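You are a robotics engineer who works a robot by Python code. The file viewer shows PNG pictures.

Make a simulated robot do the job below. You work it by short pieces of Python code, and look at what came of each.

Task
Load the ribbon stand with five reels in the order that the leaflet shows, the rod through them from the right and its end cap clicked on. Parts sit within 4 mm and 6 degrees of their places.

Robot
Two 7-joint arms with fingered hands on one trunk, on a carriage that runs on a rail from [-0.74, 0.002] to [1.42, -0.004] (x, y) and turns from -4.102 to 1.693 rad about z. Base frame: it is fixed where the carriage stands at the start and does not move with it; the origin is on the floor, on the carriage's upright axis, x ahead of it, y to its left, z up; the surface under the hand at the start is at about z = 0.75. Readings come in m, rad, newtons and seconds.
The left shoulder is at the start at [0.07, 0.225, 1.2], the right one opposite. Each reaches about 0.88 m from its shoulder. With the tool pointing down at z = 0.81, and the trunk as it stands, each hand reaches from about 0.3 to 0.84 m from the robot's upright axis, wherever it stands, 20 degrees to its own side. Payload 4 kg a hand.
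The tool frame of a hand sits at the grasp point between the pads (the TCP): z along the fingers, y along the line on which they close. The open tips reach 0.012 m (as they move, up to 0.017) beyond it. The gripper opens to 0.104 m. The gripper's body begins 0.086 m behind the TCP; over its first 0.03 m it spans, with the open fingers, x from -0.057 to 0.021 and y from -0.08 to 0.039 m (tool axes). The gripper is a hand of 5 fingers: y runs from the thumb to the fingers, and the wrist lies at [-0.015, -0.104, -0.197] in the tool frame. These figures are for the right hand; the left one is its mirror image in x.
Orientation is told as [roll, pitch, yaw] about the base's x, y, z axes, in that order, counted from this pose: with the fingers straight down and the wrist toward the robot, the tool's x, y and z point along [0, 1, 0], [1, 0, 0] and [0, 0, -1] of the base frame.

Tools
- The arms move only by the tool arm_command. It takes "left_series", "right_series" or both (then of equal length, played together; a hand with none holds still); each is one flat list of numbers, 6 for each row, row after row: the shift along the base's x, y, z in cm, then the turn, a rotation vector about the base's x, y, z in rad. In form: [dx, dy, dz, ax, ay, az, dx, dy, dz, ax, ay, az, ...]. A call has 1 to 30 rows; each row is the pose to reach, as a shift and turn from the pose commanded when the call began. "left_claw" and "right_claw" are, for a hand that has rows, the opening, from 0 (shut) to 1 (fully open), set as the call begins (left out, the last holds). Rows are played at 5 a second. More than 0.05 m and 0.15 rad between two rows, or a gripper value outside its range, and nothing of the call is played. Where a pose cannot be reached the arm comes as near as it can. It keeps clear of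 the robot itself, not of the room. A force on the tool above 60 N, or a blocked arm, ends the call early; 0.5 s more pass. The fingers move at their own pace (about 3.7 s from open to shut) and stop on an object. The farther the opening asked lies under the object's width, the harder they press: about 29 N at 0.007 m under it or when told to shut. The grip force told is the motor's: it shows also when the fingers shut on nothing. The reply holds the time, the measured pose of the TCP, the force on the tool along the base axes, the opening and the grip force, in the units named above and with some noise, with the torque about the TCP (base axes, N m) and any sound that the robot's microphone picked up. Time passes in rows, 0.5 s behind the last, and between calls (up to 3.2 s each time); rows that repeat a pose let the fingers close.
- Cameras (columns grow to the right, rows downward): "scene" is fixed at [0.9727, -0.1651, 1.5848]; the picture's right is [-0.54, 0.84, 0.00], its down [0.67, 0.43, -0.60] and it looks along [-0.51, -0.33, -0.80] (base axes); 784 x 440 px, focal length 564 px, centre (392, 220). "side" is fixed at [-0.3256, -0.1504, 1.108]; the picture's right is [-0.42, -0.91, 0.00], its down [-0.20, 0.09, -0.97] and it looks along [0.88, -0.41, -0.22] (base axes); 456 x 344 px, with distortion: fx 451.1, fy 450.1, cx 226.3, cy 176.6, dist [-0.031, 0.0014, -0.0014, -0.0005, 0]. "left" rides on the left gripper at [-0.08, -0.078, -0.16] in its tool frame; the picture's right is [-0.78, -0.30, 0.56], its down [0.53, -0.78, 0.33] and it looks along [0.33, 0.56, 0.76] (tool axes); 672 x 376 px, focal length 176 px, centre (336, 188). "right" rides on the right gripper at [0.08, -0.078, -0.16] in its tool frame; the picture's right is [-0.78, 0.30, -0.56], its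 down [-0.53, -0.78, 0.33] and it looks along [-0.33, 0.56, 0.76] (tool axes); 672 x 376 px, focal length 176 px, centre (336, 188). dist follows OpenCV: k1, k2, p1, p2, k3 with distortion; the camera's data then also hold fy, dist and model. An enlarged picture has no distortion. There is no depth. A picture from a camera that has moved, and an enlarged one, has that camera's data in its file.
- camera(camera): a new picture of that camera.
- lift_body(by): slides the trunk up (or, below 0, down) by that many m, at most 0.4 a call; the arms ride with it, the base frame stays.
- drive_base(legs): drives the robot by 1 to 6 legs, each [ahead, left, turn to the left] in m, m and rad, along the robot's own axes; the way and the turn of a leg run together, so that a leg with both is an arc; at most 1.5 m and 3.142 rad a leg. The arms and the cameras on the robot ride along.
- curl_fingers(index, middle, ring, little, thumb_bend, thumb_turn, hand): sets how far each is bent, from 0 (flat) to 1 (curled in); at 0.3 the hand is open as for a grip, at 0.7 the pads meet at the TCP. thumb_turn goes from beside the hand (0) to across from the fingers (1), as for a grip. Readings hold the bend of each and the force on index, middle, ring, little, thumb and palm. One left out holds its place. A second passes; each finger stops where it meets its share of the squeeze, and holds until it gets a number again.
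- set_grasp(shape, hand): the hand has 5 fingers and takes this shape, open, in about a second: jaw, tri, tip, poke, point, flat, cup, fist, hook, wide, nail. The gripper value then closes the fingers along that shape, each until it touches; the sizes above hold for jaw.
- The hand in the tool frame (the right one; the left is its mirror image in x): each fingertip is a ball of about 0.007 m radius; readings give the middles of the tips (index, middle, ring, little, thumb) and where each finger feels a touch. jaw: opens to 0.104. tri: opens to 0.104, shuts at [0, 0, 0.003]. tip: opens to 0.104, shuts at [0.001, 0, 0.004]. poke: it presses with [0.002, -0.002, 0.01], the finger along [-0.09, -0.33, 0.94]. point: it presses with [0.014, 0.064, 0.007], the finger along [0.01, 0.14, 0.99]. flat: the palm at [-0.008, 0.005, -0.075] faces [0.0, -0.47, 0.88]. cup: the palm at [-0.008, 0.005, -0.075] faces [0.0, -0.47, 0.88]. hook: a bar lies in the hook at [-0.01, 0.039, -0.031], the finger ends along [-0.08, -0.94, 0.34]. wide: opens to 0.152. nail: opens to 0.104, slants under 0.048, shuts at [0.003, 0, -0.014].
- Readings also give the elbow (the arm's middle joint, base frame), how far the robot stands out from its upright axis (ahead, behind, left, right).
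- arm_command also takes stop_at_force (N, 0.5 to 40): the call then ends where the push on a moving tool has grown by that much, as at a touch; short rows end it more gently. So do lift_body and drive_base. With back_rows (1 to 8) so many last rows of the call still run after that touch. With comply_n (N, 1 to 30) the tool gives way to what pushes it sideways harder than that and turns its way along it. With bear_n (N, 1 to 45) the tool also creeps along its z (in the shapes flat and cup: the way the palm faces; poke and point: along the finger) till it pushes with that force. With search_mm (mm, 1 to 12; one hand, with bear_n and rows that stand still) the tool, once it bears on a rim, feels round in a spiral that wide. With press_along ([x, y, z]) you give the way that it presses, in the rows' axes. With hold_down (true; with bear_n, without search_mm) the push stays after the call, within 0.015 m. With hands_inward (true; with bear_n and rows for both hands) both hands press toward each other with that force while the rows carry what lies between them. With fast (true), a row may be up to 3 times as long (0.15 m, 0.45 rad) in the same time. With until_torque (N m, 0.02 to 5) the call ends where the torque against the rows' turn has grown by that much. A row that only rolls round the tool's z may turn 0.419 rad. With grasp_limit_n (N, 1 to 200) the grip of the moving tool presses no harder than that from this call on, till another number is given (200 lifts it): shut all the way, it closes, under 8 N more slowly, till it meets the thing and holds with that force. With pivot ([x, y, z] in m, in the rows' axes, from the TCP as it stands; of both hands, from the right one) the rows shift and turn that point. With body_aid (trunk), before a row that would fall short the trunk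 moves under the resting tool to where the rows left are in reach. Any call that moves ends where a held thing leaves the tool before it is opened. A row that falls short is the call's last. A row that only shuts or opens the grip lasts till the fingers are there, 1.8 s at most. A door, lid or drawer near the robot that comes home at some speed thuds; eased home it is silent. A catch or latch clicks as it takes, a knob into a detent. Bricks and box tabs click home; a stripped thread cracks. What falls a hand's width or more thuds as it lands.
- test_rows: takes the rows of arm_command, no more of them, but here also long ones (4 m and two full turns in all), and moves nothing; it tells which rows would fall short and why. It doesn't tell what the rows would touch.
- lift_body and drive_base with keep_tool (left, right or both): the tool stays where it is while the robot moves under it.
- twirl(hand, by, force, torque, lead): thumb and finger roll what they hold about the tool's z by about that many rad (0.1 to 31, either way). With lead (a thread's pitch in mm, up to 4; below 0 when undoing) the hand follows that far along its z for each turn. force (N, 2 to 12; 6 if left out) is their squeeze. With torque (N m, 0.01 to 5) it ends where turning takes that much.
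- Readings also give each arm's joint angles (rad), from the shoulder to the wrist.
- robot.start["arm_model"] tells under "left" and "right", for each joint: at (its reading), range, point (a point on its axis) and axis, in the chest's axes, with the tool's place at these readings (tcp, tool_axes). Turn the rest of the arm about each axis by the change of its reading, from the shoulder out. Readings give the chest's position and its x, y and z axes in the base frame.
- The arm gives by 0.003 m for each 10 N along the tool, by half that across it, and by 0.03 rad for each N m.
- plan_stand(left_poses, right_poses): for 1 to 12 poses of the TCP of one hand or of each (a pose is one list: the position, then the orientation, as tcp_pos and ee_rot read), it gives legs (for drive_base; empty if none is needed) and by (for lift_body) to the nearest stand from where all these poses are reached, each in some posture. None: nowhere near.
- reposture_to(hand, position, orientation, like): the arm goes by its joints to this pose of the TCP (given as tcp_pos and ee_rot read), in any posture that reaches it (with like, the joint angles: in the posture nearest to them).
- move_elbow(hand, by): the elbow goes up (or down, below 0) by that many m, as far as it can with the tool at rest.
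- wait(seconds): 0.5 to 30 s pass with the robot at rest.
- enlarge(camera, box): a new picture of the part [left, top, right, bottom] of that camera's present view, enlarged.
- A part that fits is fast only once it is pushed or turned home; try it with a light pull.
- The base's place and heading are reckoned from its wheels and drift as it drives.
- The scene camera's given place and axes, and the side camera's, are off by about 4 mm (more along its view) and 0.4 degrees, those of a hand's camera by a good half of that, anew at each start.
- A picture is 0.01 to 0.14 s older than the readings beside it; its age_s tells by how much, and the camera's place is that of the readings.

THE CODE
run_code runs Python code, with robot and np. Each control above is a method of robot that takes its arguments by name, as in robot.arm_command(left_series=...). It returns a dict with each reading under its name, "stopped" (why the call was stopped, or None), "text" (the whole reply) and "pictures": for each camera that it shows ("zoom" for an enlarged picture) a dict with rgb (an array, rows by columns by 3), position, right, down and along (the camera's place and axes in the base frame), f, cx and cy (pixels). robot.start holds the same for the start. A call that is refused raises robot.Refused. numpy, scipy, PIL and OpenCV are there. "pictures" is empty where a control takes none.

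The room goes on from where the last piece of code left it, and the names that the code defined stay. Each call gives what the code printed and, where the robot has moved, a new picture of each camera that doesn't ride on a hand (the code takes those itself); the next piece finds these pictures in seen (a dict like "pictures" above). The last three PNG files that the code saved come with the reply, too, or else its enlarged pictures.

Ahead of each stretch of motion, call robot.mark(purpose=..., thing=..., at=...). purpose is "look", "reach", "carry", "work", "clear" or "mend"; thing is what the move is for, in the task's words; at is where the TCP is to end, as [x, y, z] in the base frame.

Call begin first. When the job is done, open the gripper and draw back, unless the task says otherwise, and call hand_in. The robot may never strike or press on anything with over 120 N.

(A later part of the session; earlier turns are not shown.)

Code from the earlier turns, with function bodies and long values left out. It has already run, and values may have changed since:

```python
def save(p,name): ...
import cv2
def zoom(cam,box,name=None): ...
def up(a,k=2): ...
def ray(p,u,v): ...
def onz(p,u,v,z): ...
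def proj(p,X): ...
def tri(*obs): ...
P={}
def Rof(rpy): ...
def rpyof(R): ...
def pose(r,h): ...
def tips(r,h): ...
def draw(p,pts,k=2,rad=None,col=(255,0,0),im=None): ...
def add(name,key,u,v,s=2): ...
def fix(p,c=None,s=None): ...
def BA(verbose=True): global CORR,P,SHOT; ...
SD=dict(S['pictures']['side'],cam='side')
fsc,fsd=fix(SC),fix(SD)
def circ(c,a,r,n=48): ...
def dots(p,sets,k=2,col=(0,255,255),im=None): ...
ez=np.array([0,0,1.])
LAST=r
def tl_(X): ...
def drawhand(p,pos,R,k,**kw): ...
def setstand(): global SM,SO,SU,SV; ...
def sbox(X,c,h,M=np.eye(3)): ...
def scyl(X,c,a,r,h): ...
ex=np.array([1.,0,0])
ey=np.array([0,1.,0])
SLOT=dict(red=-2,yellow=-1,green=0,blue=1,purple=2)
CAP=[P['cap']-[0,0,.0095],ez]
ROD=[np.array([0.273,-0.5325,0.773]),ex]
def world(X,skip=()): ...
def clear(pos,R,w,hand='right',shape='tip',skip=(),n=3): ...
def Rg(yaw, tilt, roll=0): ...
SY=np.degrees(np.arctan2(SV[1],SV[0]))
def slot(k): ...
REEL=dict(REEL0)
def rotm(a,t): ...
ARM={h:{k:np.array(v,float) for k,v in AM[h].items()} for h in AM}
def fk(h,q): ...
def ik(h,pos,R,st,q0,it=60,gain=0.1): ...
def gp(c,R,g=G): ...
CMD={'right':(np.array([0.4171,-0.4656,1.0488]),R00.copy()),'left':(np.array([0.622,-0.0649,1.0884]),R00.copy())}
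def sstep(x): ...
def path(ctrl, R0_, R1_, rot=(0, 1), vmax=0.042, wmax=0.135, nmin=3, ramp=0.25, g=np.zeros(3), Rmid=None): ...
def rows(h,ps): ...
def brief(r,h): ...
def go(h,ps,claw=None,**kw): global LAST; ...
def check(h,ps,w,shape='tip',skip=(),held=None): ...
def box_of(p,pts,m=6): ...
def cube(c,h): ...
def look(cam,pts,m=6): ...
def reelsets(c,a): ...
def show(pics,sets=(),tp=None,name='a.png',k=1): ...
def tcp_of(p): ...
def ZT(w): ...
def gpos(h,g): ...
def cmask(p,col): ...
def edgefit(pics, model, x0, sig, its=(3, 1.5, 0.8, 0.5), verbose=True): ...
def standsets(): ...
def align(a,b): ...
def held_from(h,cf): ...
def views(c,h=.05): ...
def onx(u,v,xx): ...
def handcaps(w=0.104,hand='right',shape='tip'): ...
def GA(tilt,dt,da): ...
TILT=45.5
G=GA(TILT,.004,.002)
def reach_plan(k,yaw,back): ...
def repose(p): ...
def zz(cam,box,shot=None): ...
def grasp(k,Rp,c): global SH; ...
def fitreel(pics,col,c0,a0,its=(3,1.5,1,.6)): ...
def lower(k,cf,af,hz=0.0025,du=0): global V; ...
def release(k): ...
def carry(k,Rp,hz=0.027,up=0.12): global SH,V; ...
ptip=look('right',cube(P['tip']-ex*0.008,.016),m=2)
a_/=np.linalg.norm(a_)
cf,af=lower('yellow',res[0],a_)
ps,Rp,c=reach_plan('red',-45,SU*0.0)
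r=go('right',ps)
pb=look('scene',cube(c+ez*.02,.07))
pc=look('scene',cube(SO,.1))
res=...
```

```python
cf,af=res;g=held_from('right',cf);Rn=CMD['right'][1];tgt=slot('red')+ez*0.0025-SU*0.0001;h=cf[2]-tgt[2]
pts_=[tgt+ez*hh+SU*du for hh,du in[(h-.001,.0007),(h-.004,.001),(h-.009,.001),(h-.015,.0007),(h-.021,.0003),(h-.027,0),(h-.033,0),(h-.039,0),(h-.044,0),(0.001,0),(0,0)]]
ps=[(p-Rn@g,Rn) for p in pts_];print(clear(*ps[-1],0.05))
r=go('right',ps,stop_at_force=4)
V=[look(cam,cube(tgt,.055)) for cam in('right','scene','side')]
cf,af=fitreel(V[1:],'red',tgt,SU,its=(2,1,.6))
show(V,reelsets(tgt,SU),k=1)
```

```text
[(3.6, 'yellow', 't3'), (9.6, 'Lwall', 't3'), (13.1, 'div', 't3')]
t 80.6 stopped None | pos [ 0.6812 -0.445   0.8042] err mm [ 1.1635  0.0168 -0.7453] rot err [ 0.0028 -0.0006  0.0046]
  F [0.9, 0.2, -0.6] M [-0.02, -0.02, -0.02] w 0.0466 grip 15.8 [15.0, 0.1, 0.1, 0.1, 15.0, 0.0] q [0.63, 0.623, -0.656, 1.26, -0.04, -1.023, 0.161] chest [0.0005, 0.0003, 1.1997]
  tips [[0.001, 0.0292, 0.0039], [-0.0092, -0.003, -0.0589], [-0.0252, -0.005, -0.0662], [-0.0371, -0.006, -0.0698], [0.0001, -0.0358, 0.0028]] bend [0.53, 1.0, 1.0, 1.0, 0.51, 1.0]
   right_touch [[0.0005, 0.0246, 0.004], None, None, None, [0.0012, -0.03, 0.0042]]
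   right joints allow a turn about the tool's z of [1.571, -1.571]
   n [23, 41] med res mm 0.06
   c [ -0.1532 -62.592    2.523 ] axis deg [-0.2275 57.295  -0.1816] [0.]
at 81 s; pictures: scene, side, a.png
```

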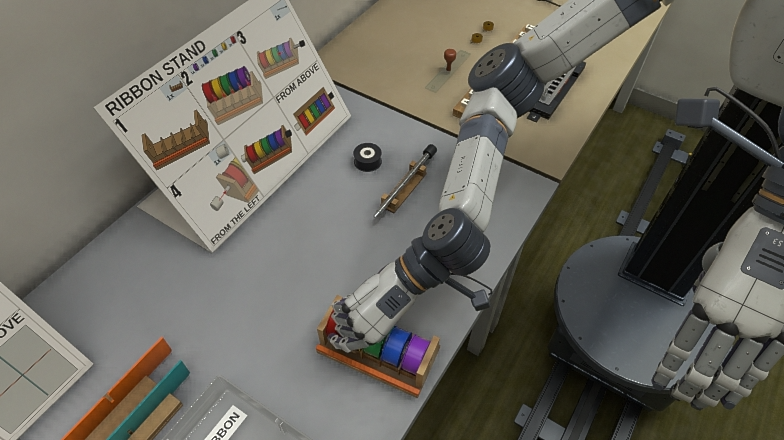

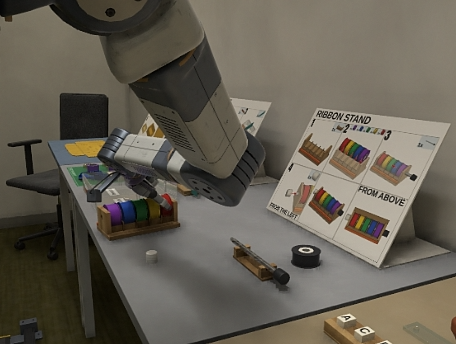

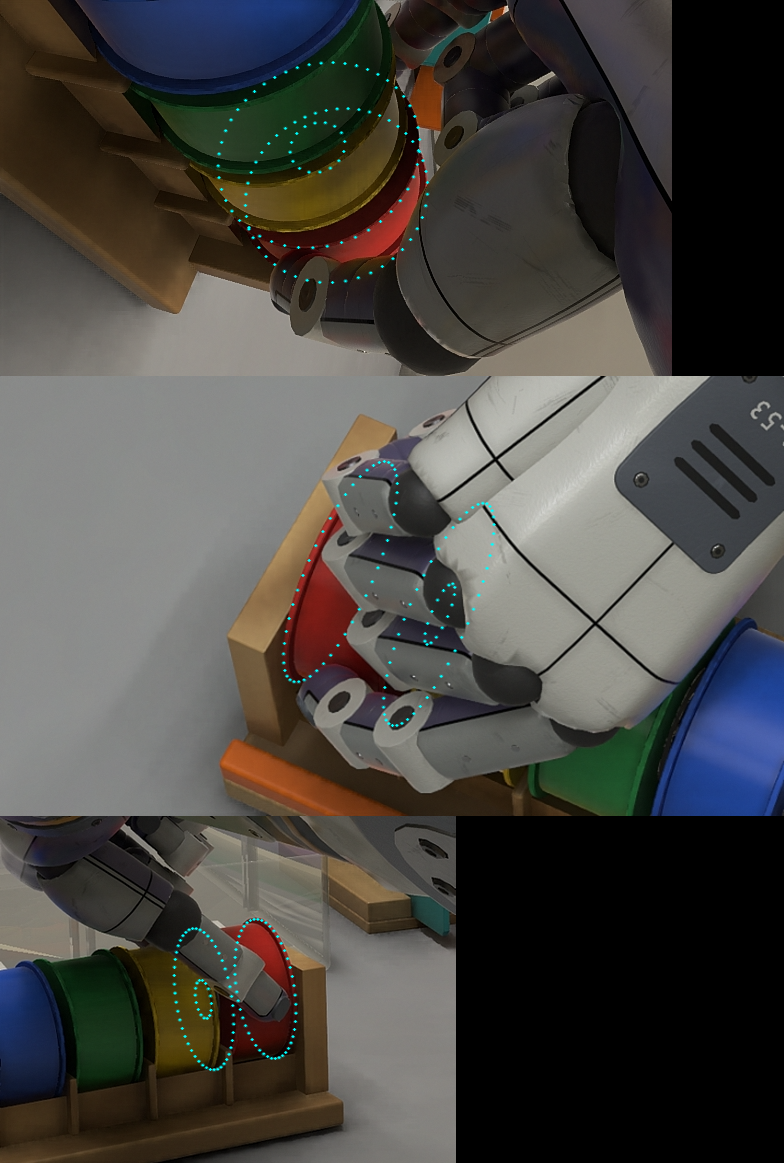

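```python
r=release('red')
print(proj(fsc,SD['position']))
g0=np.array([0,0,0.004])
qr=np.array([0.8,.4,-.5,.7,1.6,-1.4,-.6])
print('cap place')
for tilt,roll in[(55,0),(55,-15),(50,-15)]:
  Rq=rotm(SU,np.radians(roll))@Rg(SY,tilt);print(tilt,roll,clear(SO-SU*.125-Rq@g0,Rq,.022))
  for st in[(0.3,-0.6,1.2),(0.35,-0.6,1.2),(0.35,-0.75,1.2),(0.4,-.75,1.2),(0.4,-.9,1.2)]:
    q,e,m,el,wr=ik('right',SO-SU*.125-Rq@g0,Rq,st,qr);print('  ',st,np.round(q,2),round(e,3),round(m,2),np.round(el,2),np.round(wr,2))
print('rod insert')
for st in[(0.3,-0.6,1.2),(0.35,-0.6,1.2),(0.35,-0.75,1.2),(0.4,-.75,1.2)]:
  for tilt in(15,30):
    ql=np.array([0.72,1.05,-1.36,2.12,1.64,-0.82,-1.84])
    for u in(.30,.097):
        Rq=Rg(SY-180,tilt);ql,e,m,el,wr=ik('left',SO+SU*u-Rq@g0,Rq,st,ql);print('  ',st,tilt,u,np.round(ql,2),round(e,3),round(m,2),np.round(el,2),np.round(wr,2))
print('rod pick')
for st in[(0.0,-1.0,1.2),(0.1,-1.2,1.2),(0.1,-1.4,1.2),(0.2,-1.5,1.2),(0.3,-1.7,1.2)]:
  for tilt in(15,30):
        Rq=Rg(-90,tilt);ql,e,m,el,wr=ik('left',ROD[0]-Rq@g0,Rq,st,ARM['left']['at']);print('  ',st,tilt,np.round(ql,2),round(e,3),round(m,2),np.round(el,2),np.round(wr,2))
def p6(p,R): return [float(x) for x in np.r_[p,rpyof(R)]]
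print(robot.plan_stand(left_poses=[p6(ROD[0],Rg(-90,25))])['text'])
print(robot.plan_stand(left_poses=[p6(SO+SU*u,Rg(SY-180,25)) for u in(.3,.097)],right_poses=[p6(SO-SU*.125,Rg(SY,55))]*2)['text'])
```

```text
t 82.0 stopped None | pos [ 0.6812 -0.445   0.8046] err mm [ 1.1635  0.0168 -0.3453] rot err [ 0.0031 -0.0026  0.0046]
  F [-0.2, -1.9, 0.2] M [0.0, -0.03, -0.01] w 0.0715 grip 0.0 [0.1, 0.0, 0.0, 0.0, 0.0, 0.0] q [0.63, 0.623, -0.656, 1.262, -0.04, -1.023, 0.161] chest [0.0004, 0.0003, 1.1997]
  tips [[0.0005, 0.0414, 0.0042], [-0.0097, -0.0027, -0.0478], [-0.0243, -0.0073, -0.0551], [-0.036, -0.0085, -0.0613], [0.0006, -0.0431, 0.0036]] bend [0.43, 0.93, 0.95, 0.97, 0.42, 1.0]
   left_mean force [0.34, 0.08, -0.13]
   right_mean force [-0.23, -0.13, -0.12]
   right joints allow a turn about the tool's z of [1.571, -1.571]
[[784.5683 -94.0048]]
cap place
55 0 [(23.2, 'table', 'l1'), (29.9, 'Lwall', 't3'), (37.0, 'base', 't3')]
   (0.3, -0.6, 1.2) [ 1.05  0.28 -0.34  0.09  1.5  -1.59 -0.9 ] 0.019 0.05 [ 0.39 -0.46  1.02] [ 0.6  -0.69  0.91]
   (0.35, -0.6, 1.2) [ 0.83  0.41 -0.34  0.47  1.6  -1.63 -0.75] 0.0 0.38 [ 0.41 -0.47  1.  ] [ 0.61 -0.7   0.9 ]
   (0.35, -0.75, 1.2) [ 1.06  0.18 -0.4   0.09  1.49 -1.62 -0.91] 0.019 0.06 [ 0.4  -0.45  1.01] [ 0.6  -0.68  0.91]
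   (0.4, -0.75, 1.2) [ 0.87  0.32 -0.43  0.45  1.6  -1.66 -0.78] 0.0 0.35 [ 0.42 -0.46  1.  ] [ 0.61 -0.7   0.9 ]
   (0.4, -0.9, 1.2) [ 1.08  0.09 -0.48  0.08  1.49 -1.65 -0.94] 0.022 0.04 [ 0.41 -0.44  1.02] [ 0.59 -0.68  0.91]
55 -15 [(27.7, 'table', 'l1'), (29.9, 'Lwall', 't3'), (33.5, 'leaf', 'wrist2')]
   (0.3, -0.6, 1.2) [ 0.87  0.33 -0.2   0.33  1.62 -1.62 -0.99] 0.021 0.3 [ 0.42 -0.47  1.05] [ 0.57 -0.69  0.88]
   (0.35, -0.6, 1.2) [ 0.83  0.37 -0.15  0.34  1.6  -1.68 -1.03] 0.0 0.3 [ 0.42 -0.47  1.  ] [ 0.58 -0.7   0.87]
   (0.35, -0.75, 1.2) [ 1.03  0.2  -0.3   0.04  1.59 -1.66 -1.15] 0.023 0.01 [ 0.39 -0.45  1.01] [ 0.57 -0.69  0.88]
   (0.4, -0.75, 1.2) [ 0.89  0.28 -0.22  0.28  1.57 -1.72 -1.07] 0.0 0.24 [ 0.43 -0.46  1.01] [ 0.58 -0.7   0.87]
   (0.4, -0.9, 1.2) [ 0.88  0.17 -0.34  0.4   1.59 -1.67 -0.98] 0.021 0.34 [ 0.43 -0.45  1.04] [ 0.57 -0.69  0.88]
50 -15 [(29.9, 'Lwall', 't3'), (33.3, 'table', 'l1'), (34.5, 'base', 't3')]
   (0.3, -0.6, 1.2) [ 0.94  0.3  -0.09  0.21  1.46 -1.58 -1.09] 0.005 0.18 [ 0.42 -0.47  1.05] [ 0.58 -0.69  0.88]
   (0.35, -0.6, 1.2) [ 0.7   0.43 -0.23  0.61  1.7  -1.58 -0.93] 0.0 0.42 [ 0.38 -0.46  0.98] [ 0.58 -0.69  0.88]
   (0.35, -0.75, 1.2) [ 0.95  0.21 -0.18  0.22  1.46 -1.61 -1.1 ] 0.006 0.19 [ 0.43 -0.46  1.05] [ 0.58 -0.69  0.89]
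   (0.4, -0.75, 1.2) [ 0.75  0.36 -0.33  0.59  1.7  -1.62 -0.96] 0.0 0.39 [ 0.39 -0.45  0.98] [ 0.58 -0.69  0.88]
   (0.4, -0.9, 1.2) [ 0.92  0.15 -0.29  0.33  1.5  -1.65 -1.06] 0.009 0.3 [ 0.43 -0.45  1.05] [ 0.58 -0.69  0.89]
rod insert
   (0.3, -0.6, 1.2) 15 0.3 [ 0.67  0.91 -1.2   2.07  1.56 -1.16 -1.57] 0.0 0.45 [0.75 0.28 1.03] [ 0.73 -0.04  0.99]
   (0.3, -0.6, 1.2) 15 0.097 [ 0.88  0.33 -1.2   1.46  1.55 -1.28 -1.59] 0.0 0.73 [0.75 0.08 1.  ] [ 0.76 -0.24  0.99]
   (0.3, -0.6, 1.2) 30 0.3 [ 0.48  1.02 -1.08  2.13  1.58 -0.94 -1.85] 0.0 0.38 [0.72 0.32 1.03] [0.72 0.01 0.98]
   (0.3, -0.6, 1.2) 30 0.097 [ 0.74  0.43 -1.11  1.61  1.48 -1.11 -1.75] 0.0 0.84 [0.74 0.13 0.97] [ 0.75 -0.19  0.98]
   (0.35, -0.6, 1.2) 15 0.3 [ 0.64  0.88 -1.26  2.18  1.43 -1.11 -1.42] 0.0 0.33 [0.79 0.27 1.02] [ 0.73 -0.04  0.99]
   (0.35, -0.6, 1.2) 15 0.097 [ 0.86  0.32 -1.26  1.58  1.48 -1.23 -1.45] 0.0 0.72 [0.79 0.08 0.99] [ 0.76 -0.24  0.99]
   (0.35, -0.6, 1.2) 30 0.3 [ 0.48  1.01 -1.19  2.24  1.41 -0.86 -1.69] 0.0 0.27 [0.77 0.32 1.03] [0.72 0.01 0.98]
   (0.35, -0.6, 1.2) 30 0.097 [ 0.73  0.42 -1.18  1.72  1.39 -1.05 -1.61] 0.0 0.79 [0.78 0.13 0.97] [ 0.75 -0.19  0.98]
   (0.35, -0.75, 1.2) 15 0.3 [ 0.53  1.06 -1.2   2.27  1.4  -0.98 -1.39] 0.0 0.24 [0.82 0.26 1.05] [ 0.73 -0.04  0.99]
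   (0.35, -0.75, 1.2) 15 0.097 [ 0.8   0.5  -1.19  1.71  1.46 -1.18 -1.38] 0.0 0.8 [0.82 0.07 0.99] [ 0.76 -0.24  0.99]
   (0.35, -0.75, 1.2) 30 0.3 [ 0.37  1.19 -1.17  2.32  1.37 -0.68 -1.65] 0.0 0.19 [0.81 0.3  1.07] [0.72 0.01 0.98]
   (0.35, -0.75, 1.2) 30 0.097 [ 0.65  0.6  -1.11  1.85  1.36 -0.99 -1.54] 0.0 0.67 [0.81 0.12 0.97] [ 0.75 -0.19  0.98]
   (0.4, -0.75, 1.2) 15 0.3 [ 0.5   0.99 -1.27  2.36  1.2  -0.98 -1.2 ] 0.0 0.16 [0.87 0.25 1.02] [ 0.73 -0.04  0.99]
   (0.4, -0.75, 1.2) 15 0.097 [ 0.78  0.46 -1.25  1.8   1.36 -1.14 -1.24] 0.0 0.72 [0.86 0.06 0.98] [ 0.76 -0.24  0.99]
   (0.4, -0.75, 1.2) 30 0.3 [ 0.34  1.12 -1.26  2.4   1.08 -0.68 -1.4 ] 0.0 0.11 [0.85 0.29 1.05] [0.72 0.01 0.98]
   (0.4, -0.75, 1.2) 30 0.097 [ 0.64  0.56 -1.19  1.93  1.23 -0.95 -1.38] 0.0 0.59 [0.85 0.11 0.97] [ 0.75 -0.19  0.98]
rod pick
   (0.0, -1.0, 1.2) 15 [ 0.8   0.1  -1.17  1.34  0.22 -1.17  0.49] 0.0 0.5 [ 0.37 -0.14  0.97] [ 0.24 -0.43  0.97]
   (0.0, -1.0, 1.2) 30 [ 0.76  0.01 -1.22  1.3  -0.04 -1.29  0.47] 0.0 0.41 [ 0.34 -0.15  0.96] [ 0.19 -0.43  0.95]
   (0.1, -1.2, 1.2) 15 [ 0.71  0.14 -1.15  1.5   0.08 -1.36  0.69] 0.0 0.54 [ 0.44 -0.18  0.95] [ 0.24 -0.43  0.97]
   (0.1, -1.2, 1.2) 30 [ 0.68  0.02 -1.19  1.41 -0.15 -1.49  0.6 ] 0.0 0.42 [ 0.4  -0.19  0.94] [ 0.19 -0.43  0.95]
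   (0.1, -1.4, 1.2) 15 [ 0.6   0.34 -1.01  1.69  0.06 -1.44  0.74] 0.0 0.57 [ 0.46 -0.2   0.94] [ 0.24 -0.43  0.97]
   (0.1, -1.4, 1.2) 30 [ 0.59  0.22 -1.06  1.59 -0.18 -1.59  0.63] 0.0 0.42 [ 0.42 -0.21  0.93] [ 0.19 -0.43  0.95]
   (0.2, -1.5, 1.2) 15 [ 0.6   0.21 -1.05  1.64 -0.05 -1.57  0.85] 0.0 0.44 [ 0.5  -0.25  0.93] [ 0.24 -0.43  0.97]
   (0.2, -1.5, 1.2) 30 [ 0.6   0.08 -1.09  1.5  -0.25 -1.7   0.72] 0.0 0.31 [ 0.45 -0.25  0.92] [ 0.19 -0.43  0.95]
   (0.3, -1.7, 1.2) 15 [ 0.57  0.15 -1.01  1.6  -0.13 -1.69  0.96] 0.0 0.32 [ 0.52 -0.29  0.92] [ 0.24 -0.43  0.97]
   (0.3, -1.7, 1.2) 30 [ 0.61  0.02 -1.06  1.42 -0.28 -1.81  0.84] 0.0 0.2 [ 0.48 -0.3   0.93] [ 0.19 -0.43  0.95]
legs: [[0.0, 0.0, -1.047]]
by: -0.1
legs: [[0.45, -0.0013, 0.0]]
by: -0.1
at 82 s; pictures: scene, side
```

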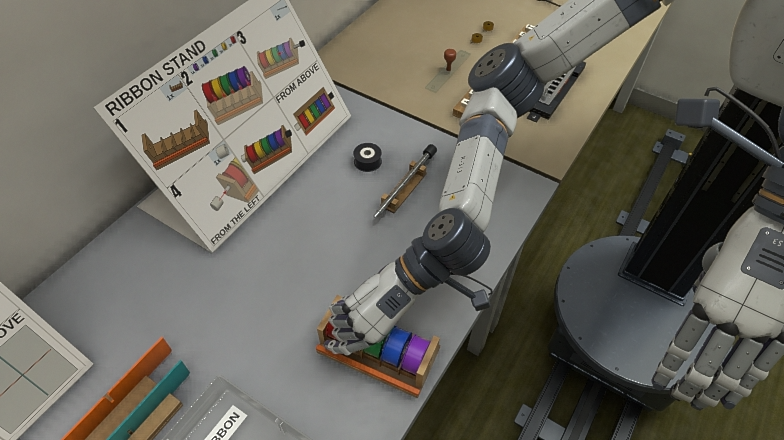

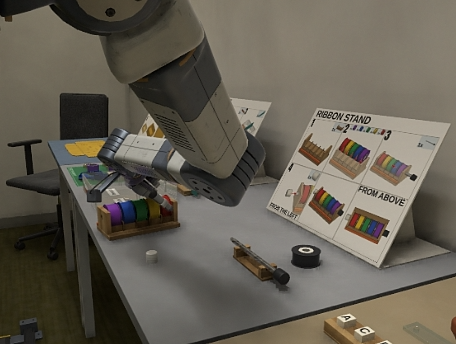

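```python
Rc=Rg(0,-38);GC=np.array([0,-0.0005,0.0045])+Rc.T@(-ez*0.0015)
cc=CAP[0];p0=gpos('right',GC);hov=cc+ez*0.028
ps=path([p0,p0+ez*0.09,(p0+hov)/2+ez*0.08,hov+ez*0.07,hov],CMD['right'][1],Rc,rot=(0.15,0.85),g=GC,vmax=0.03)
check('right',ps,0.068);print([clear(p,R,0.04,n=1)[0] for p,R in ps]);print(clear(cc-Rc@GC,Rc,0.04))
robot.mark(purpose='reach',thing='end cap',at=[float(x) for x in cc-Rc@GC])
i0=next(i for i,(p,R) in enumerate(ps) if clear(p,R,0.04,n=1)[0][0]>12);print(i0)
```

```text
13 rows; clearance [(6.5, 'red', 't3', 0), (12.6, 'red', 't3', 1), (22.2, 'red', 'i3', 2)]
   every row is in reach
right fingertips at the last pose, as now bent (base frame): [[0.518, -0.365, 0.79], [0.474, -0.341, 0.836], [0.47, -0.348, 0.852], [0.469, -0.353, 0.864], [0.434, -0.365, 0.79]]
[(-6.9, 'red', 't3'), (1.0, 'red', 't3'), (15.7, 'red', 'i3'), (30.0, 'yellow', 'i3'), (42.6, 'yellow', 'i3'), (56.2, 'green', 'i3'), (71.4, 'green', 'i3'), (83.9, 'cap', 't3'), (66.8, 'cap', 't3'), (48.7, 'cap', 't3'), (29.7, 'cap', 't3'), (19.4, 'cap', 't3'), (17.6, 'cap', 't3')]
[(8.5, 'cap', 't3'), (12.7, 'table', 't3'), (96.8, 'base', 'i1')]
2
at 82 s; pictures: scene, side
```

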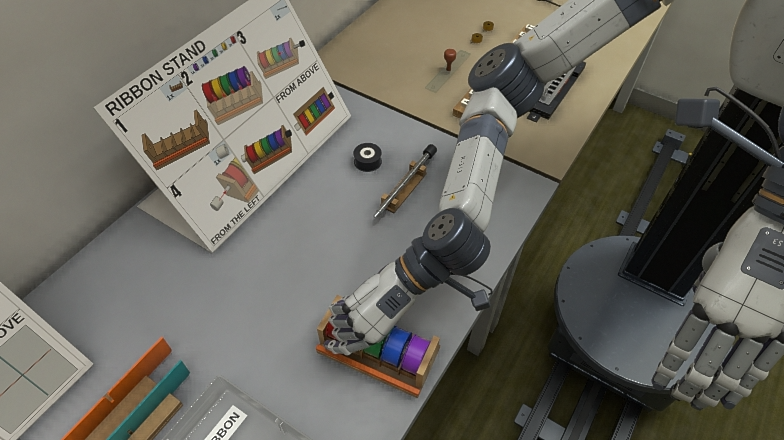

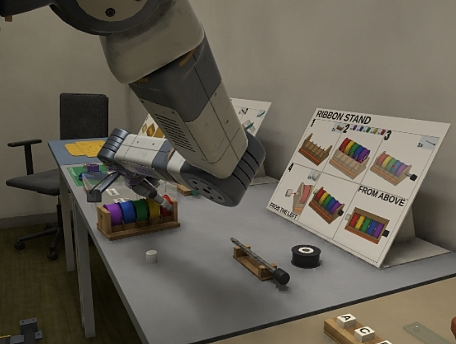

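```python
r=go('right',ps)
def capsets(c,a): return [circ(c+a*.0095,a,.011,32),circ(c-a*.0095,a,.011,32)]
V=[look(cam,cube(cc+ez*.015,.05)) for cam in('right','scene','side')]
show(V,capsets(cc,ez),tips(r,'right')[[0,4]],k=1)
W=[look(cam,cube(SO,.095)) for cam in('scene','side','left')]
show(W,sum([reelsets(slot(k),SU)[:2] for k in SLOT],[]),k=2,name='b.png')
```

```text
t 84.9 stopped None | pos [ 0.4768 -0.362   0.7922] err mm [ 0.1939  1.2974 -0.4691] rot err [-0.0018 -0.002   0.003 ]
  F [0.4, 0.5, -0.6] M [-0.02, -0.01, 0.02] w 0.0715 grip 0.1 [0.0, 0.0, 0.1, 0.1, 0.0, 0.1] q [0.166, 0.796, -0.63, 2.007, -0.154, -1.482, 0.536] chest [0.0004, 0.0003, 1.2001]
  tips [[0.0005, 0.0414, 0.0042], [-0.009, -0.0037, -0.0467], [-0.0243, -0.0073, -0.0551], [-0.036, -0.0085, -0.0613], [0.0006, -0.0431, 0.0036]] bend [0.43, 0.93, 0.95, 0.96, 0.42, 1.0]
   right joints allow a turn about the tool's z of [2.269, -4.189]
at 85 s; pictures: scene, side, a.png
```

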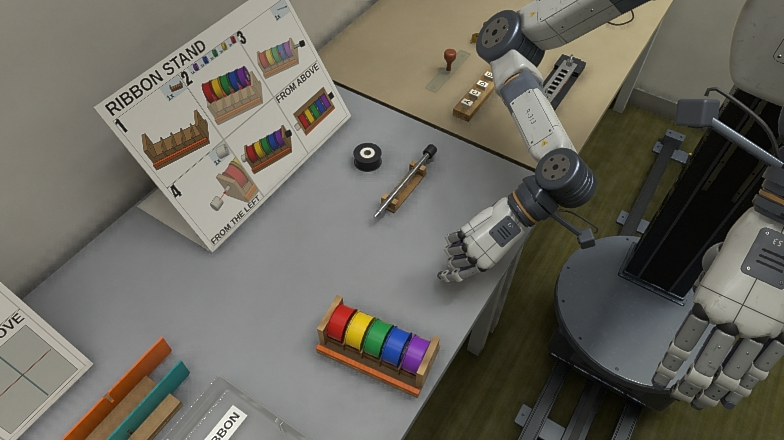

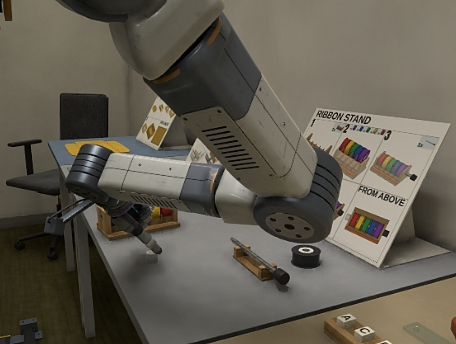

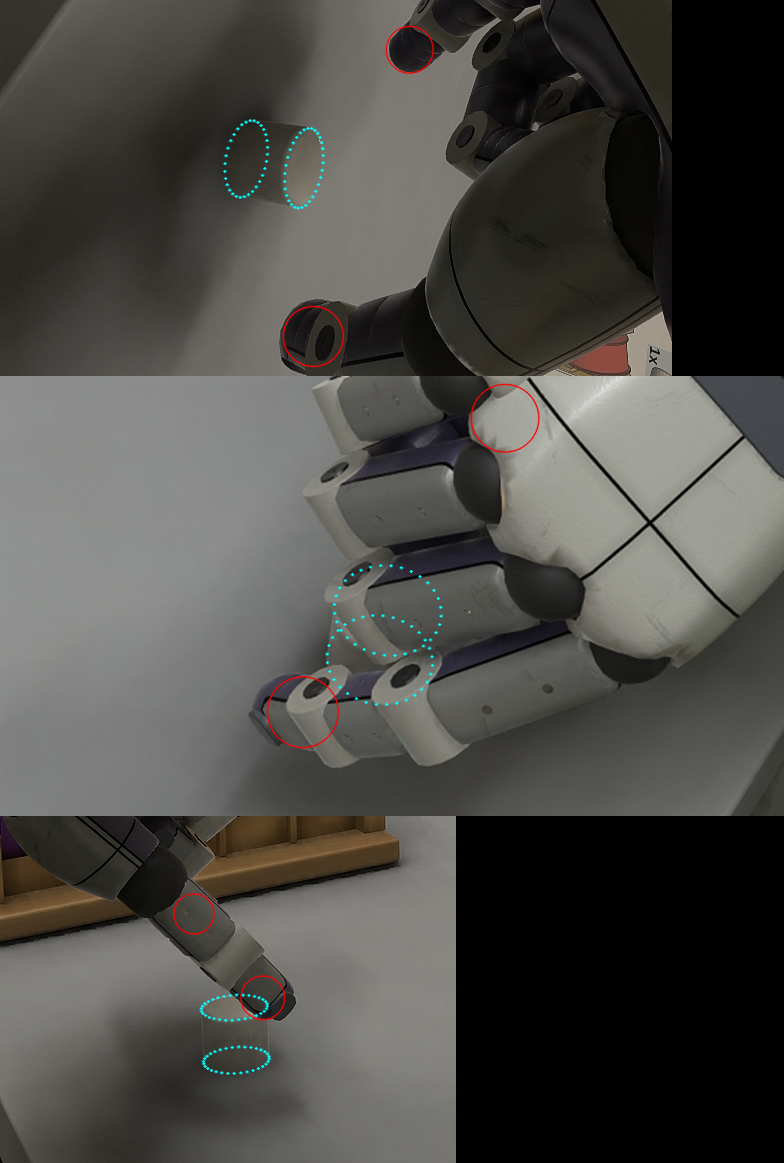

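```python
ps=path([gpos('right',GC),cc+ez*0.012-ey*0.0003,cc-ey*0.0003],Rc,Rc,vmax=0.008,g=GC)
r=go('right',ps,claw=0.33)
V=[look(cam,cube(cc,.035)) for cam in('right','side')]
show(V,capsets(cc,ez),tips(r,'right')[[0,4]],k=1,name='b.png')
print((tips(r,'right')[[0,4]]-cc)*1000)
if np.abs((tips(r,'right')[[0,4]]-cc)[:,1]).max()<0.002:
    r=go('right',[CMD['right']],claw=0.0,grasp_limit_n=24)
    V=[look(cam,cube(cc,.035)) for cam in('right','side')]
    show(V,capsets(cc,ez),tips(r,'right')[[0,4]],k=2)
```

```text
t 86.2 stopped None | pos [ 0.4768 -0.3619  0.7647] err mm [0.1939 1.6974 0.0309] rot err [0.0002 0.     0.001 ]
  F [0.3, -1.1, 0.9] M [0.0, -0.02, 0.02] w 0.0348 grip 0.0 [0.0, 0.0, 0.1, 0.0, 0.0, 0.1] q [0.145, 0.771, -0.649, 1.939, -0.195, -1.421, 0.565] chest [0.0004, 0.0003, 1.2001]
  tips [[0.0005, 0.022, 0.0039], [-0.009, -0.0037, -0.0467], [-0.0249, -0.0064, -0.0556], [-0.036, -0.0085, -0.0613], [0.0003, -0.0245, 0.0032]] bend [0.58, 0.93, 0.95, 0.96, 0.57, 1.0]
   right joints allow a turn about the tool's z of [2.443, -4.189]
[[ 22.6959   2.1836   1.6954]
 [-23.8044   2.4103   2.3702]]
at 86 s; pictures: scene, side, b.png
```

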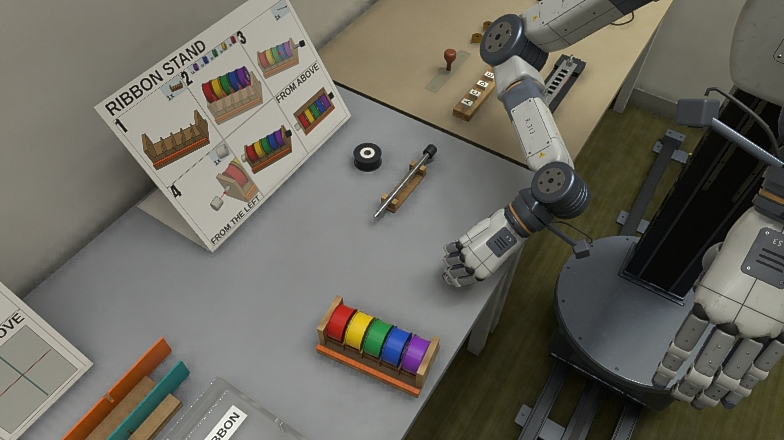

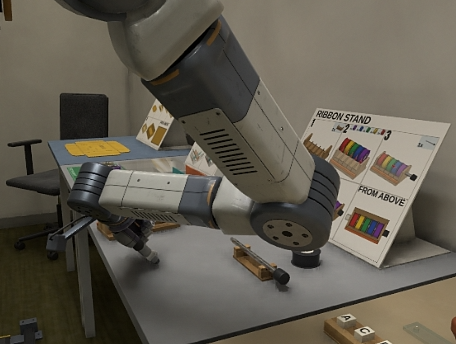

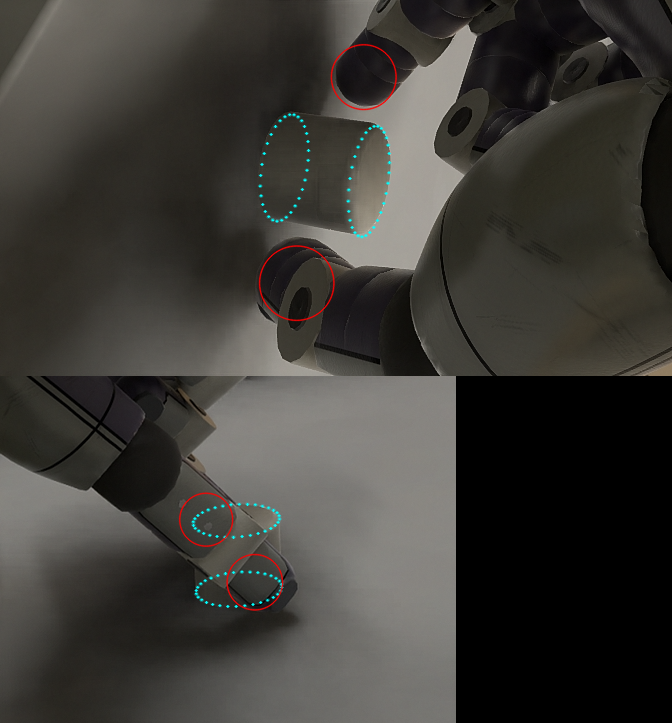

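```python
pp=(CMD['right'][0]-ey*0.0017,Rc)
r=go('right',[pp]*6,claw=0.0,grasp_limit_n=24)
V=[look(cam,cube(cc,.03)) for cam in('right','side')]
show(V,capsets(cc,ez),tips(r,'right')[[0,4]],k=2)
print((tips(r,'right')[[0,4]]-cc)*1000)
```

```text
t 87.9 stopped None | pos [ 0.4767 -0.3661  0.7634] err mm [ 0.0939 -0.8026 -1.2691] rot err [-0.0008 -0.      0.004 ]
  F [-0.1, -0.2, 1.0] M [0.01, -0.04, -0.04] w 0.0172 grip 24.1 [21.5, 0.1, 0.0, 0.1, 21.3, 0.0] q [0.143, 0.775, -0.646, 1.937, -0.192, -1.415, 0.565] chest [0.0004, 0.0003, 1.2001]
  tips [[0.0018, 0.0151, 0.0028], [-0.0089, -0.0038, -0.0527], [-0.0247, -0.0072, -0.0611], [-0.0364, -0.0079, -0.0675], [-0.0004, -0.013, 0.0025]] bend [0.64, 0.97, 0.99, 1.0, 0.63, 1.0]
   left_mean force [0.0, 0.05, -0.33]
   right_mean force [-0.23, -0.14, 0.05]
   right_touch [[0.001, 0.0111, 0.003], None, None, None, [-0.0005, -0.0107, 0.0021]]
   right joints allow a turn about the tool's z of [2.618, -4.189]
[[ 15.695   -0.2797   0.4626]
 [-12.3986  -1.9398   2.0546]]
at 88 s; pictures: scene, side, a.png
```

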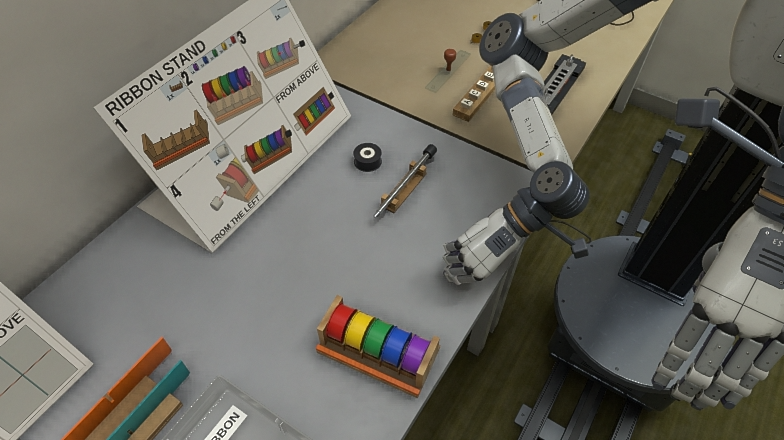

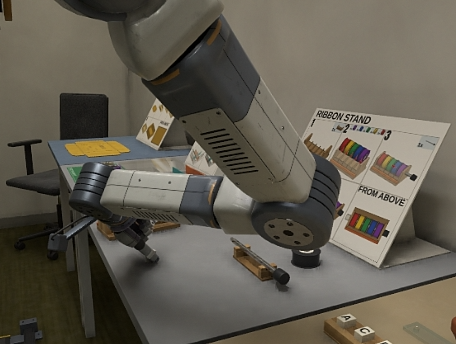

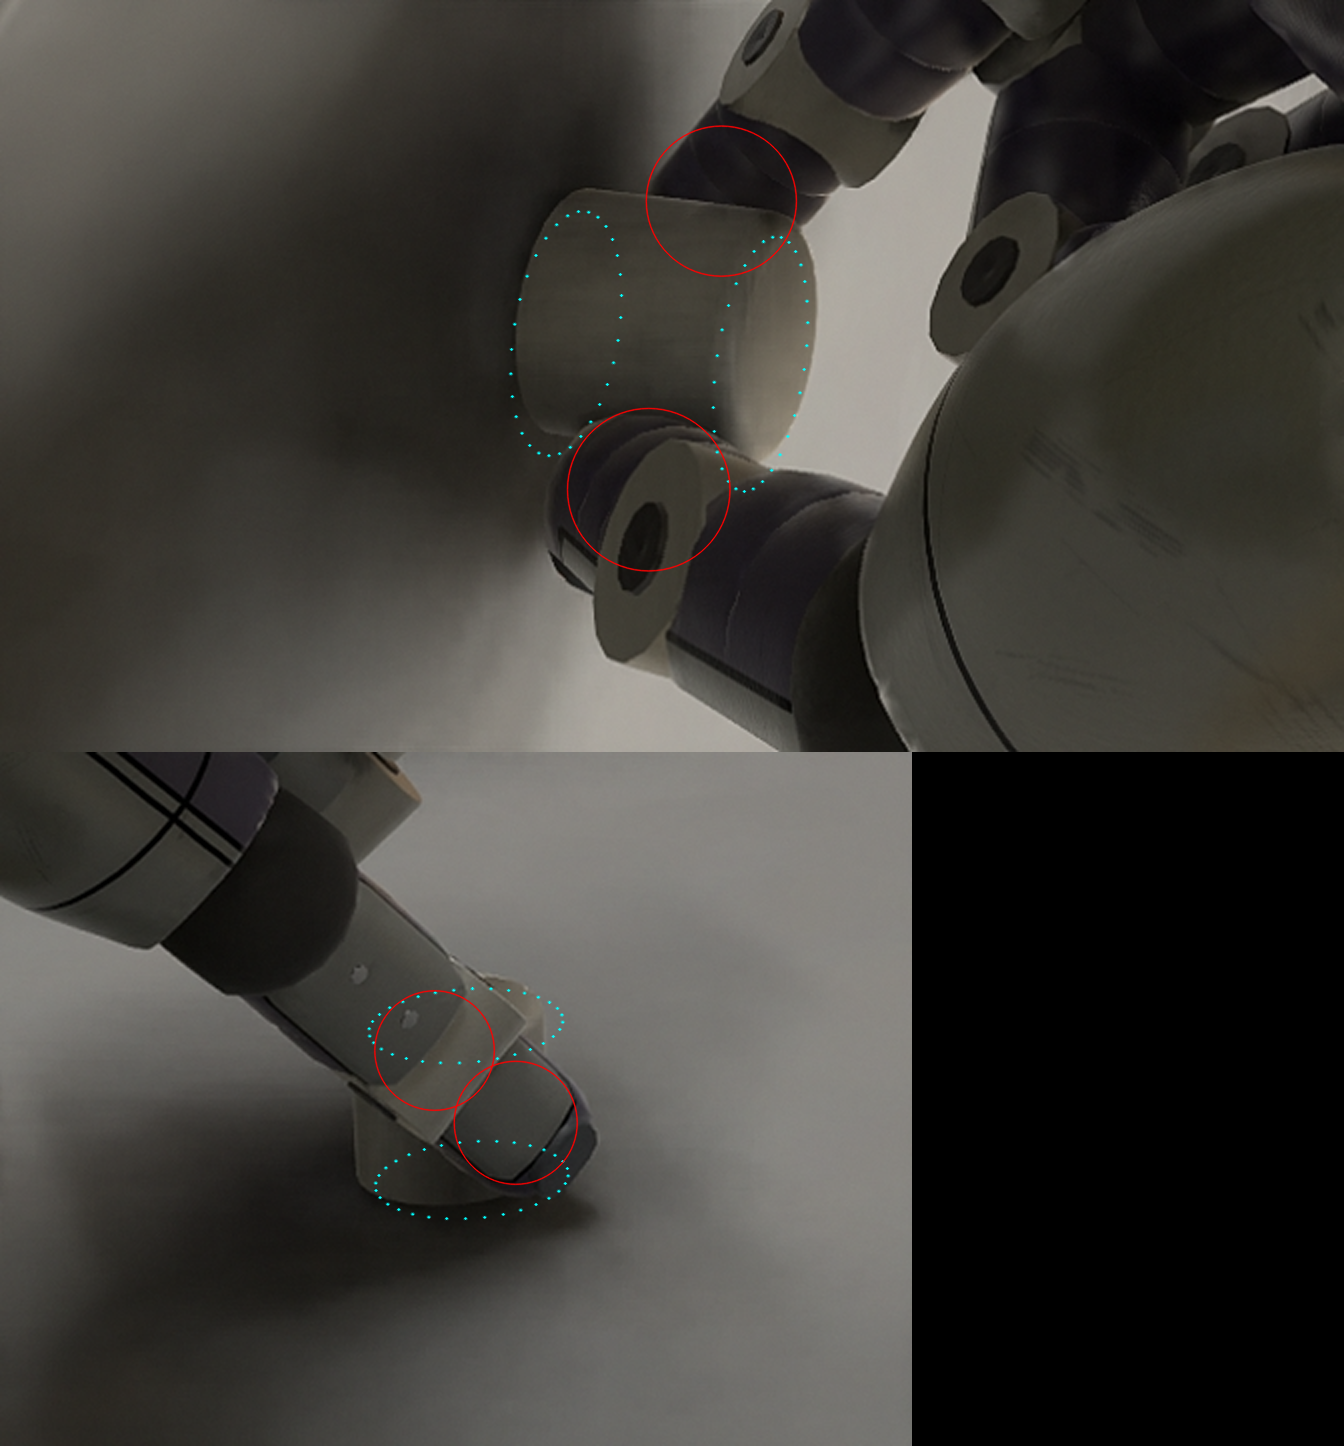

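```python
GC=np.array([0.0012,0.0005,0.0035]);AC=Rc.T@(-ez)
p0=gpos('right',GC);tg=np.array([0.48,-0.33,0.94]);Rn=Rg(33,52)
ps=path([p0,p0+ez*0.09,tg-ez*0.02,tg],Rc,Rn,rot=(0.12,1),g=GC,vmax=0.03)
check('right',ps,0.02,skip=('cap',))
robot.mark(purpose='carry',thing='end cap',at=[float(x) for x in ps[-1][0]])
r=go('right',ps)
CAP=[tg,Rn@AC]
V=[look(cam,cube(tg,.03)) for cam in('right','scene','side','left')]
show(V,capsets(*CAP),k=1)
```

```text
19 rows; clearance [(14.0, 'table', 't3', 0), (21.2, 'table', 't3', 1), (37.0, 'table', 't3', 2)]
   every row is in reach
right fingertips at the last pose, as now bent (base frame): [[0.492, -0.322, 0.941], [0.504, -0.375, 0.967], [0.51, -0.39, 0.959], [0.516, -0.4, 0.954], [0.469, -0.339, 0.94]]
t 92.3 stopped None | pos [ 0.4825 -0.334   0.9412] err mm [ 1.0148 -0.795  -0.0092] rot err [ 0.0034  0.001  -0.003 ]
  F [0.3, -0.9, 1.0] M [-0.01, -0.01, -0.01] w 0.0167 grip 23.7 [21.5, 0.0, 0.1, 0.0, 20.8, 0.0] q [0.38, 0.862, -0.075, 1.379, 1.894, -1.592, -0.222] chest [0.0005, -0.0, 1.2]
  tips [[0.0005, 0.0145, 0.0028], [-0.008, -0.0023, -0.0581], [-0.0248, -0.0045, -0.0662], [-0.037, -0.0052, -0.0713], [0.0041, -0.0145, 0.0018]] bend [0.65, 1.0, 1.0, 1.0, 0.64, 1.0]
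   right_touch [[0.002, 0.0105, 0.003], None, None, None, [0.0043, -0.01, 0.0024]]
   right joints allow a turn about the tool's z of [2.967, -0.873]
Traceback (most recent call last):
  File "code42", line 8, in <module>
    V=[look(cam,cube(tg,.03)) for cam in('right','scene','side','left')]
       ~~~~^^^^^^^^^^^^^^^^^^
  File "code15", line 11, in look
    return zz(cam,box_of(p,pts,m),SH)
  File "code26", line 5, in zz
    def zz(cam,box,shot=None): return repose(dict(zoom(cam,box),cam=cam,shot=0))
                                                  ~~~~^^^^^^^^^
  File "code2", line 3, in zoom
    r=robot.enlarge(camera=cam,box=list(box)); p=r['pictures']['zoom']
Refused: 702 is not a number from 0 to 672
at 92 s; pictures: scene, side, 237_zoom.png, 238_zoom.png, 239_zoom.png
```

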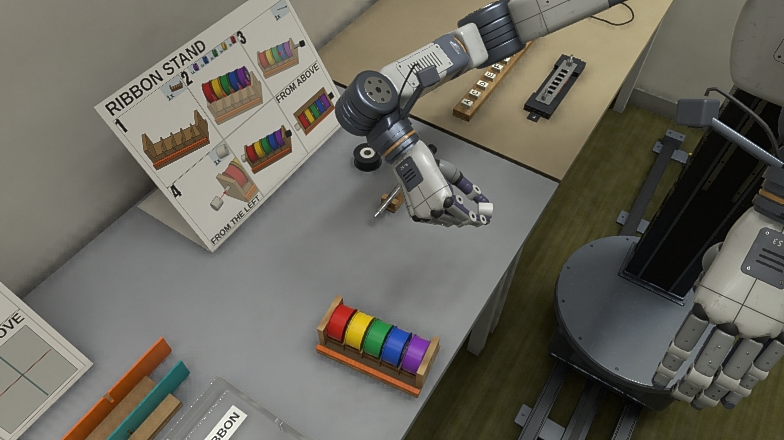

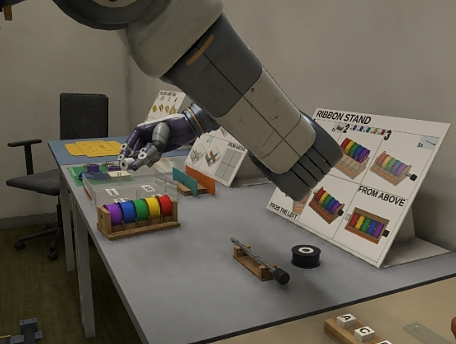

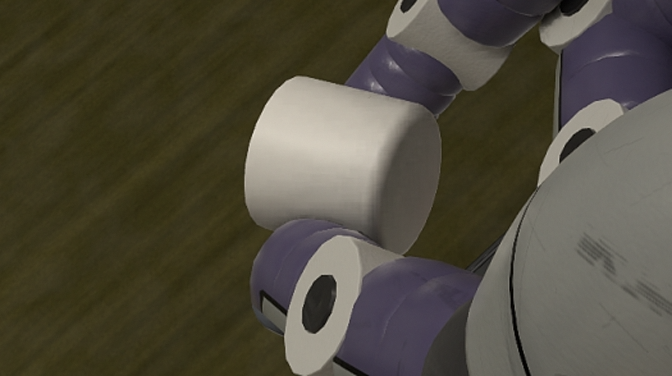

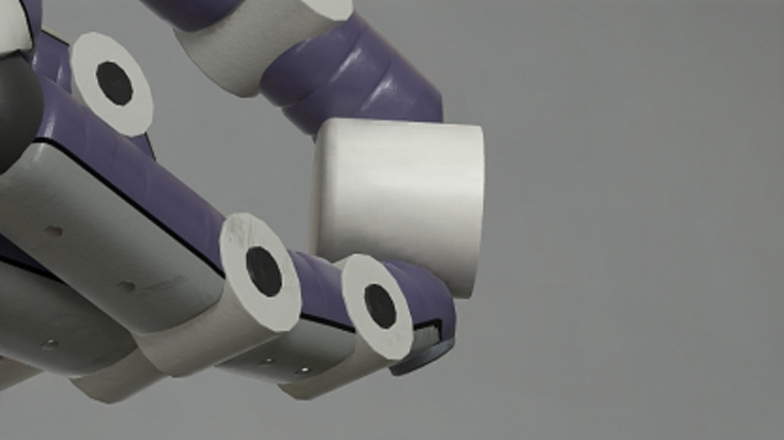

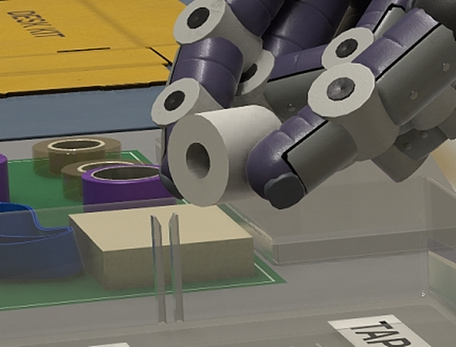

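```python
def gray(p,s=1.0): return cv2.GaussianBlur(np.asarray(p['rgb']).astype(np.float32).mean(2)/255,(0,0),s)
def fitcyl(pics,c0,a0,Rr,hh,its=(3,1.5,1,.6),gain=4,ends=(1,1),lo=None,sig=None,fil=0.0):
    e1=np.cross(a0,[0.3,0.5,0.81]);e1/=np.linalg.norm(e1);e2=np.cross(a0,e1)
    def un(x): a=a0+e1*x[3]+e2*x[4];return c0+x[:3],a/np.linalg.norm(a)
    t=np.linspace(0,2*np.pi,48,endpoint=False);ss=np.linspace(-hh*.75 if lo is None else lo,hh*.9,24)
    def model(x,cam):
        c,a=un(x);s=np.sign((cam-c0)@a0);b1=e1-a*(e1@a);b1/=np.linalg.norm(b1);b2=np.cross(a,b1)
        rr=np.outer(np.cos(t),b1)+np.outer(np.sin(t),b2);T=np.cross(a,rr)
        d=cam-c;d=d-a*(d@a);D=np.linalg.norm(d);d/=D;n=np.cross(a,d);k=Rr/D
        X=[c+np.outer(ss,a)+Rr*(k*d+sg*np.sqrt(1-k*k)*n) for sg in(1,-1)]
        front=(rr@d)>k
        X+=[c+a*hh+rr*Rr,c-a*(hh-fil*.3)+rr*(Rr-fil*.5)]
        return np.vstack(X),np.vstack([np.tile(a,(48,1)),T,T]),np.r_[np.ones(48,bool),(front if s<0 else np.ones(48,bool))&bool(ends[0]),(front if s>0 else ~front)&bool(ends[1])]
    x=edgefit([(fix(p),gray(p)*gain) for p in pics],model,np.zeros(5),np.array([.004]*3+[.15,.15]) if sig is None else sig,its=its)
    return un(x)
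V=[look(cam,cube(tg,.03)) for cam in('right','scene','side')]
cf,af=fitcyl(V,*CAP,.011,.0095,ends=(1,0))
x,R=pose(LAST,'right');print('cap in tool',R.T@(cf-x),R.T@af,AC)
show(V,capsets(cf,af),k=1)
W=[look(cam,cube(SO,.095)) for cam in('scene','side','left')]
for k in SLOT: print(k);fitreel(W,k,slot(k),SU,its=(2,1,.6))
show(W,sum([reelsets(slot(k),SU)[:2] for k in SLOT],[]),k=1,name='b.png')
robot.mark(purpose='reach',thing='rod',at=[0.273,-0.5325,0.777])
r=robot.set_grasp(shape='tri',hand='left');LAST=r;brief(r,'left');print(r['right_fingertips'])
```

```text
n [8, 47, 16] med res mm 0.089
cap in tool [ 0.0023 -0.0028  0.0048] [0.5827 0.0439 0.8115] [0.6157 0.     0.788 ]
red
   n [76, 39, 26] med res mm 0.11
   c [ -0.291  -61.8439  -0.4431] axis deg [ 0.712  57.2909 -0.237 ] [0.5966]
yellow
   n [79, 11, 36] med res mm 0.065
   c [ -0.2114 -30.1267   0.3236] axis deg [ 0.6409 57.2886  0.6384] [0.9455]
green
   n [87, 24, 44] med res mm 0.097
   c [ 0.058   1.0216 -0.1371] axis deg [ 0.3663 57.2874  0.9072] [1.2978]
blue
   n [107, 56, 46] med res mm 0.126
   c [-0.0166 30.712  -0.402 ] axis deg [-0.1833 57.2954  0.0815] [-0.3792]
purple
   n [65, 41, 42] med res mm 0.156
   c [-0.1431 62.9276 -0.5858] axis deg [-0.3463 57.2882  0.8637] [3.9824]
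t 93.2 stopped None | pos [ 0.6222 -0.0648  1.0885] err mm [0.2 0.1 0.1] rot err [-0.     0.001  0.001]
  F [1.3, 0.8, 0.3] M [0.0, 0.0, 0.0] w 0.1019 grip 0.2 [0.0, 0.1, 0.0, 0.0, 0.0, 0.1] q [1.182, -0.14, -0.723, 1.395, 0.264, -1.881, 0.78] chest [0.0004, -0.0, 1.2]
  tips [[-0.0083, 0.058, 0.0025], [0.0089, 0.0597, 0.0045], [0.0252, -0.0071, -0.0514], [0.0362, -0.0083, -0.0548], [-0.0002, -0.059, 0.0024]] bend [0.31, 0.3, 0.93, 0.92, 0.3, 0.97]
   right_touch [[0.0015, 0.011, 0.0022], None, None, None, [0.0045, -0.009, 0.0002]]
[[0.0004, 0.0138, 0.0025], [-0.0086, -0.0033, -0.0586], [-0.0248, -0.0045, -0.0662], [-0.037, -0.0052, -0.0713], [0.0035, -0.0138, 0.0023]]
at 93 s; pictures: scene, side, a.png, b.png
```

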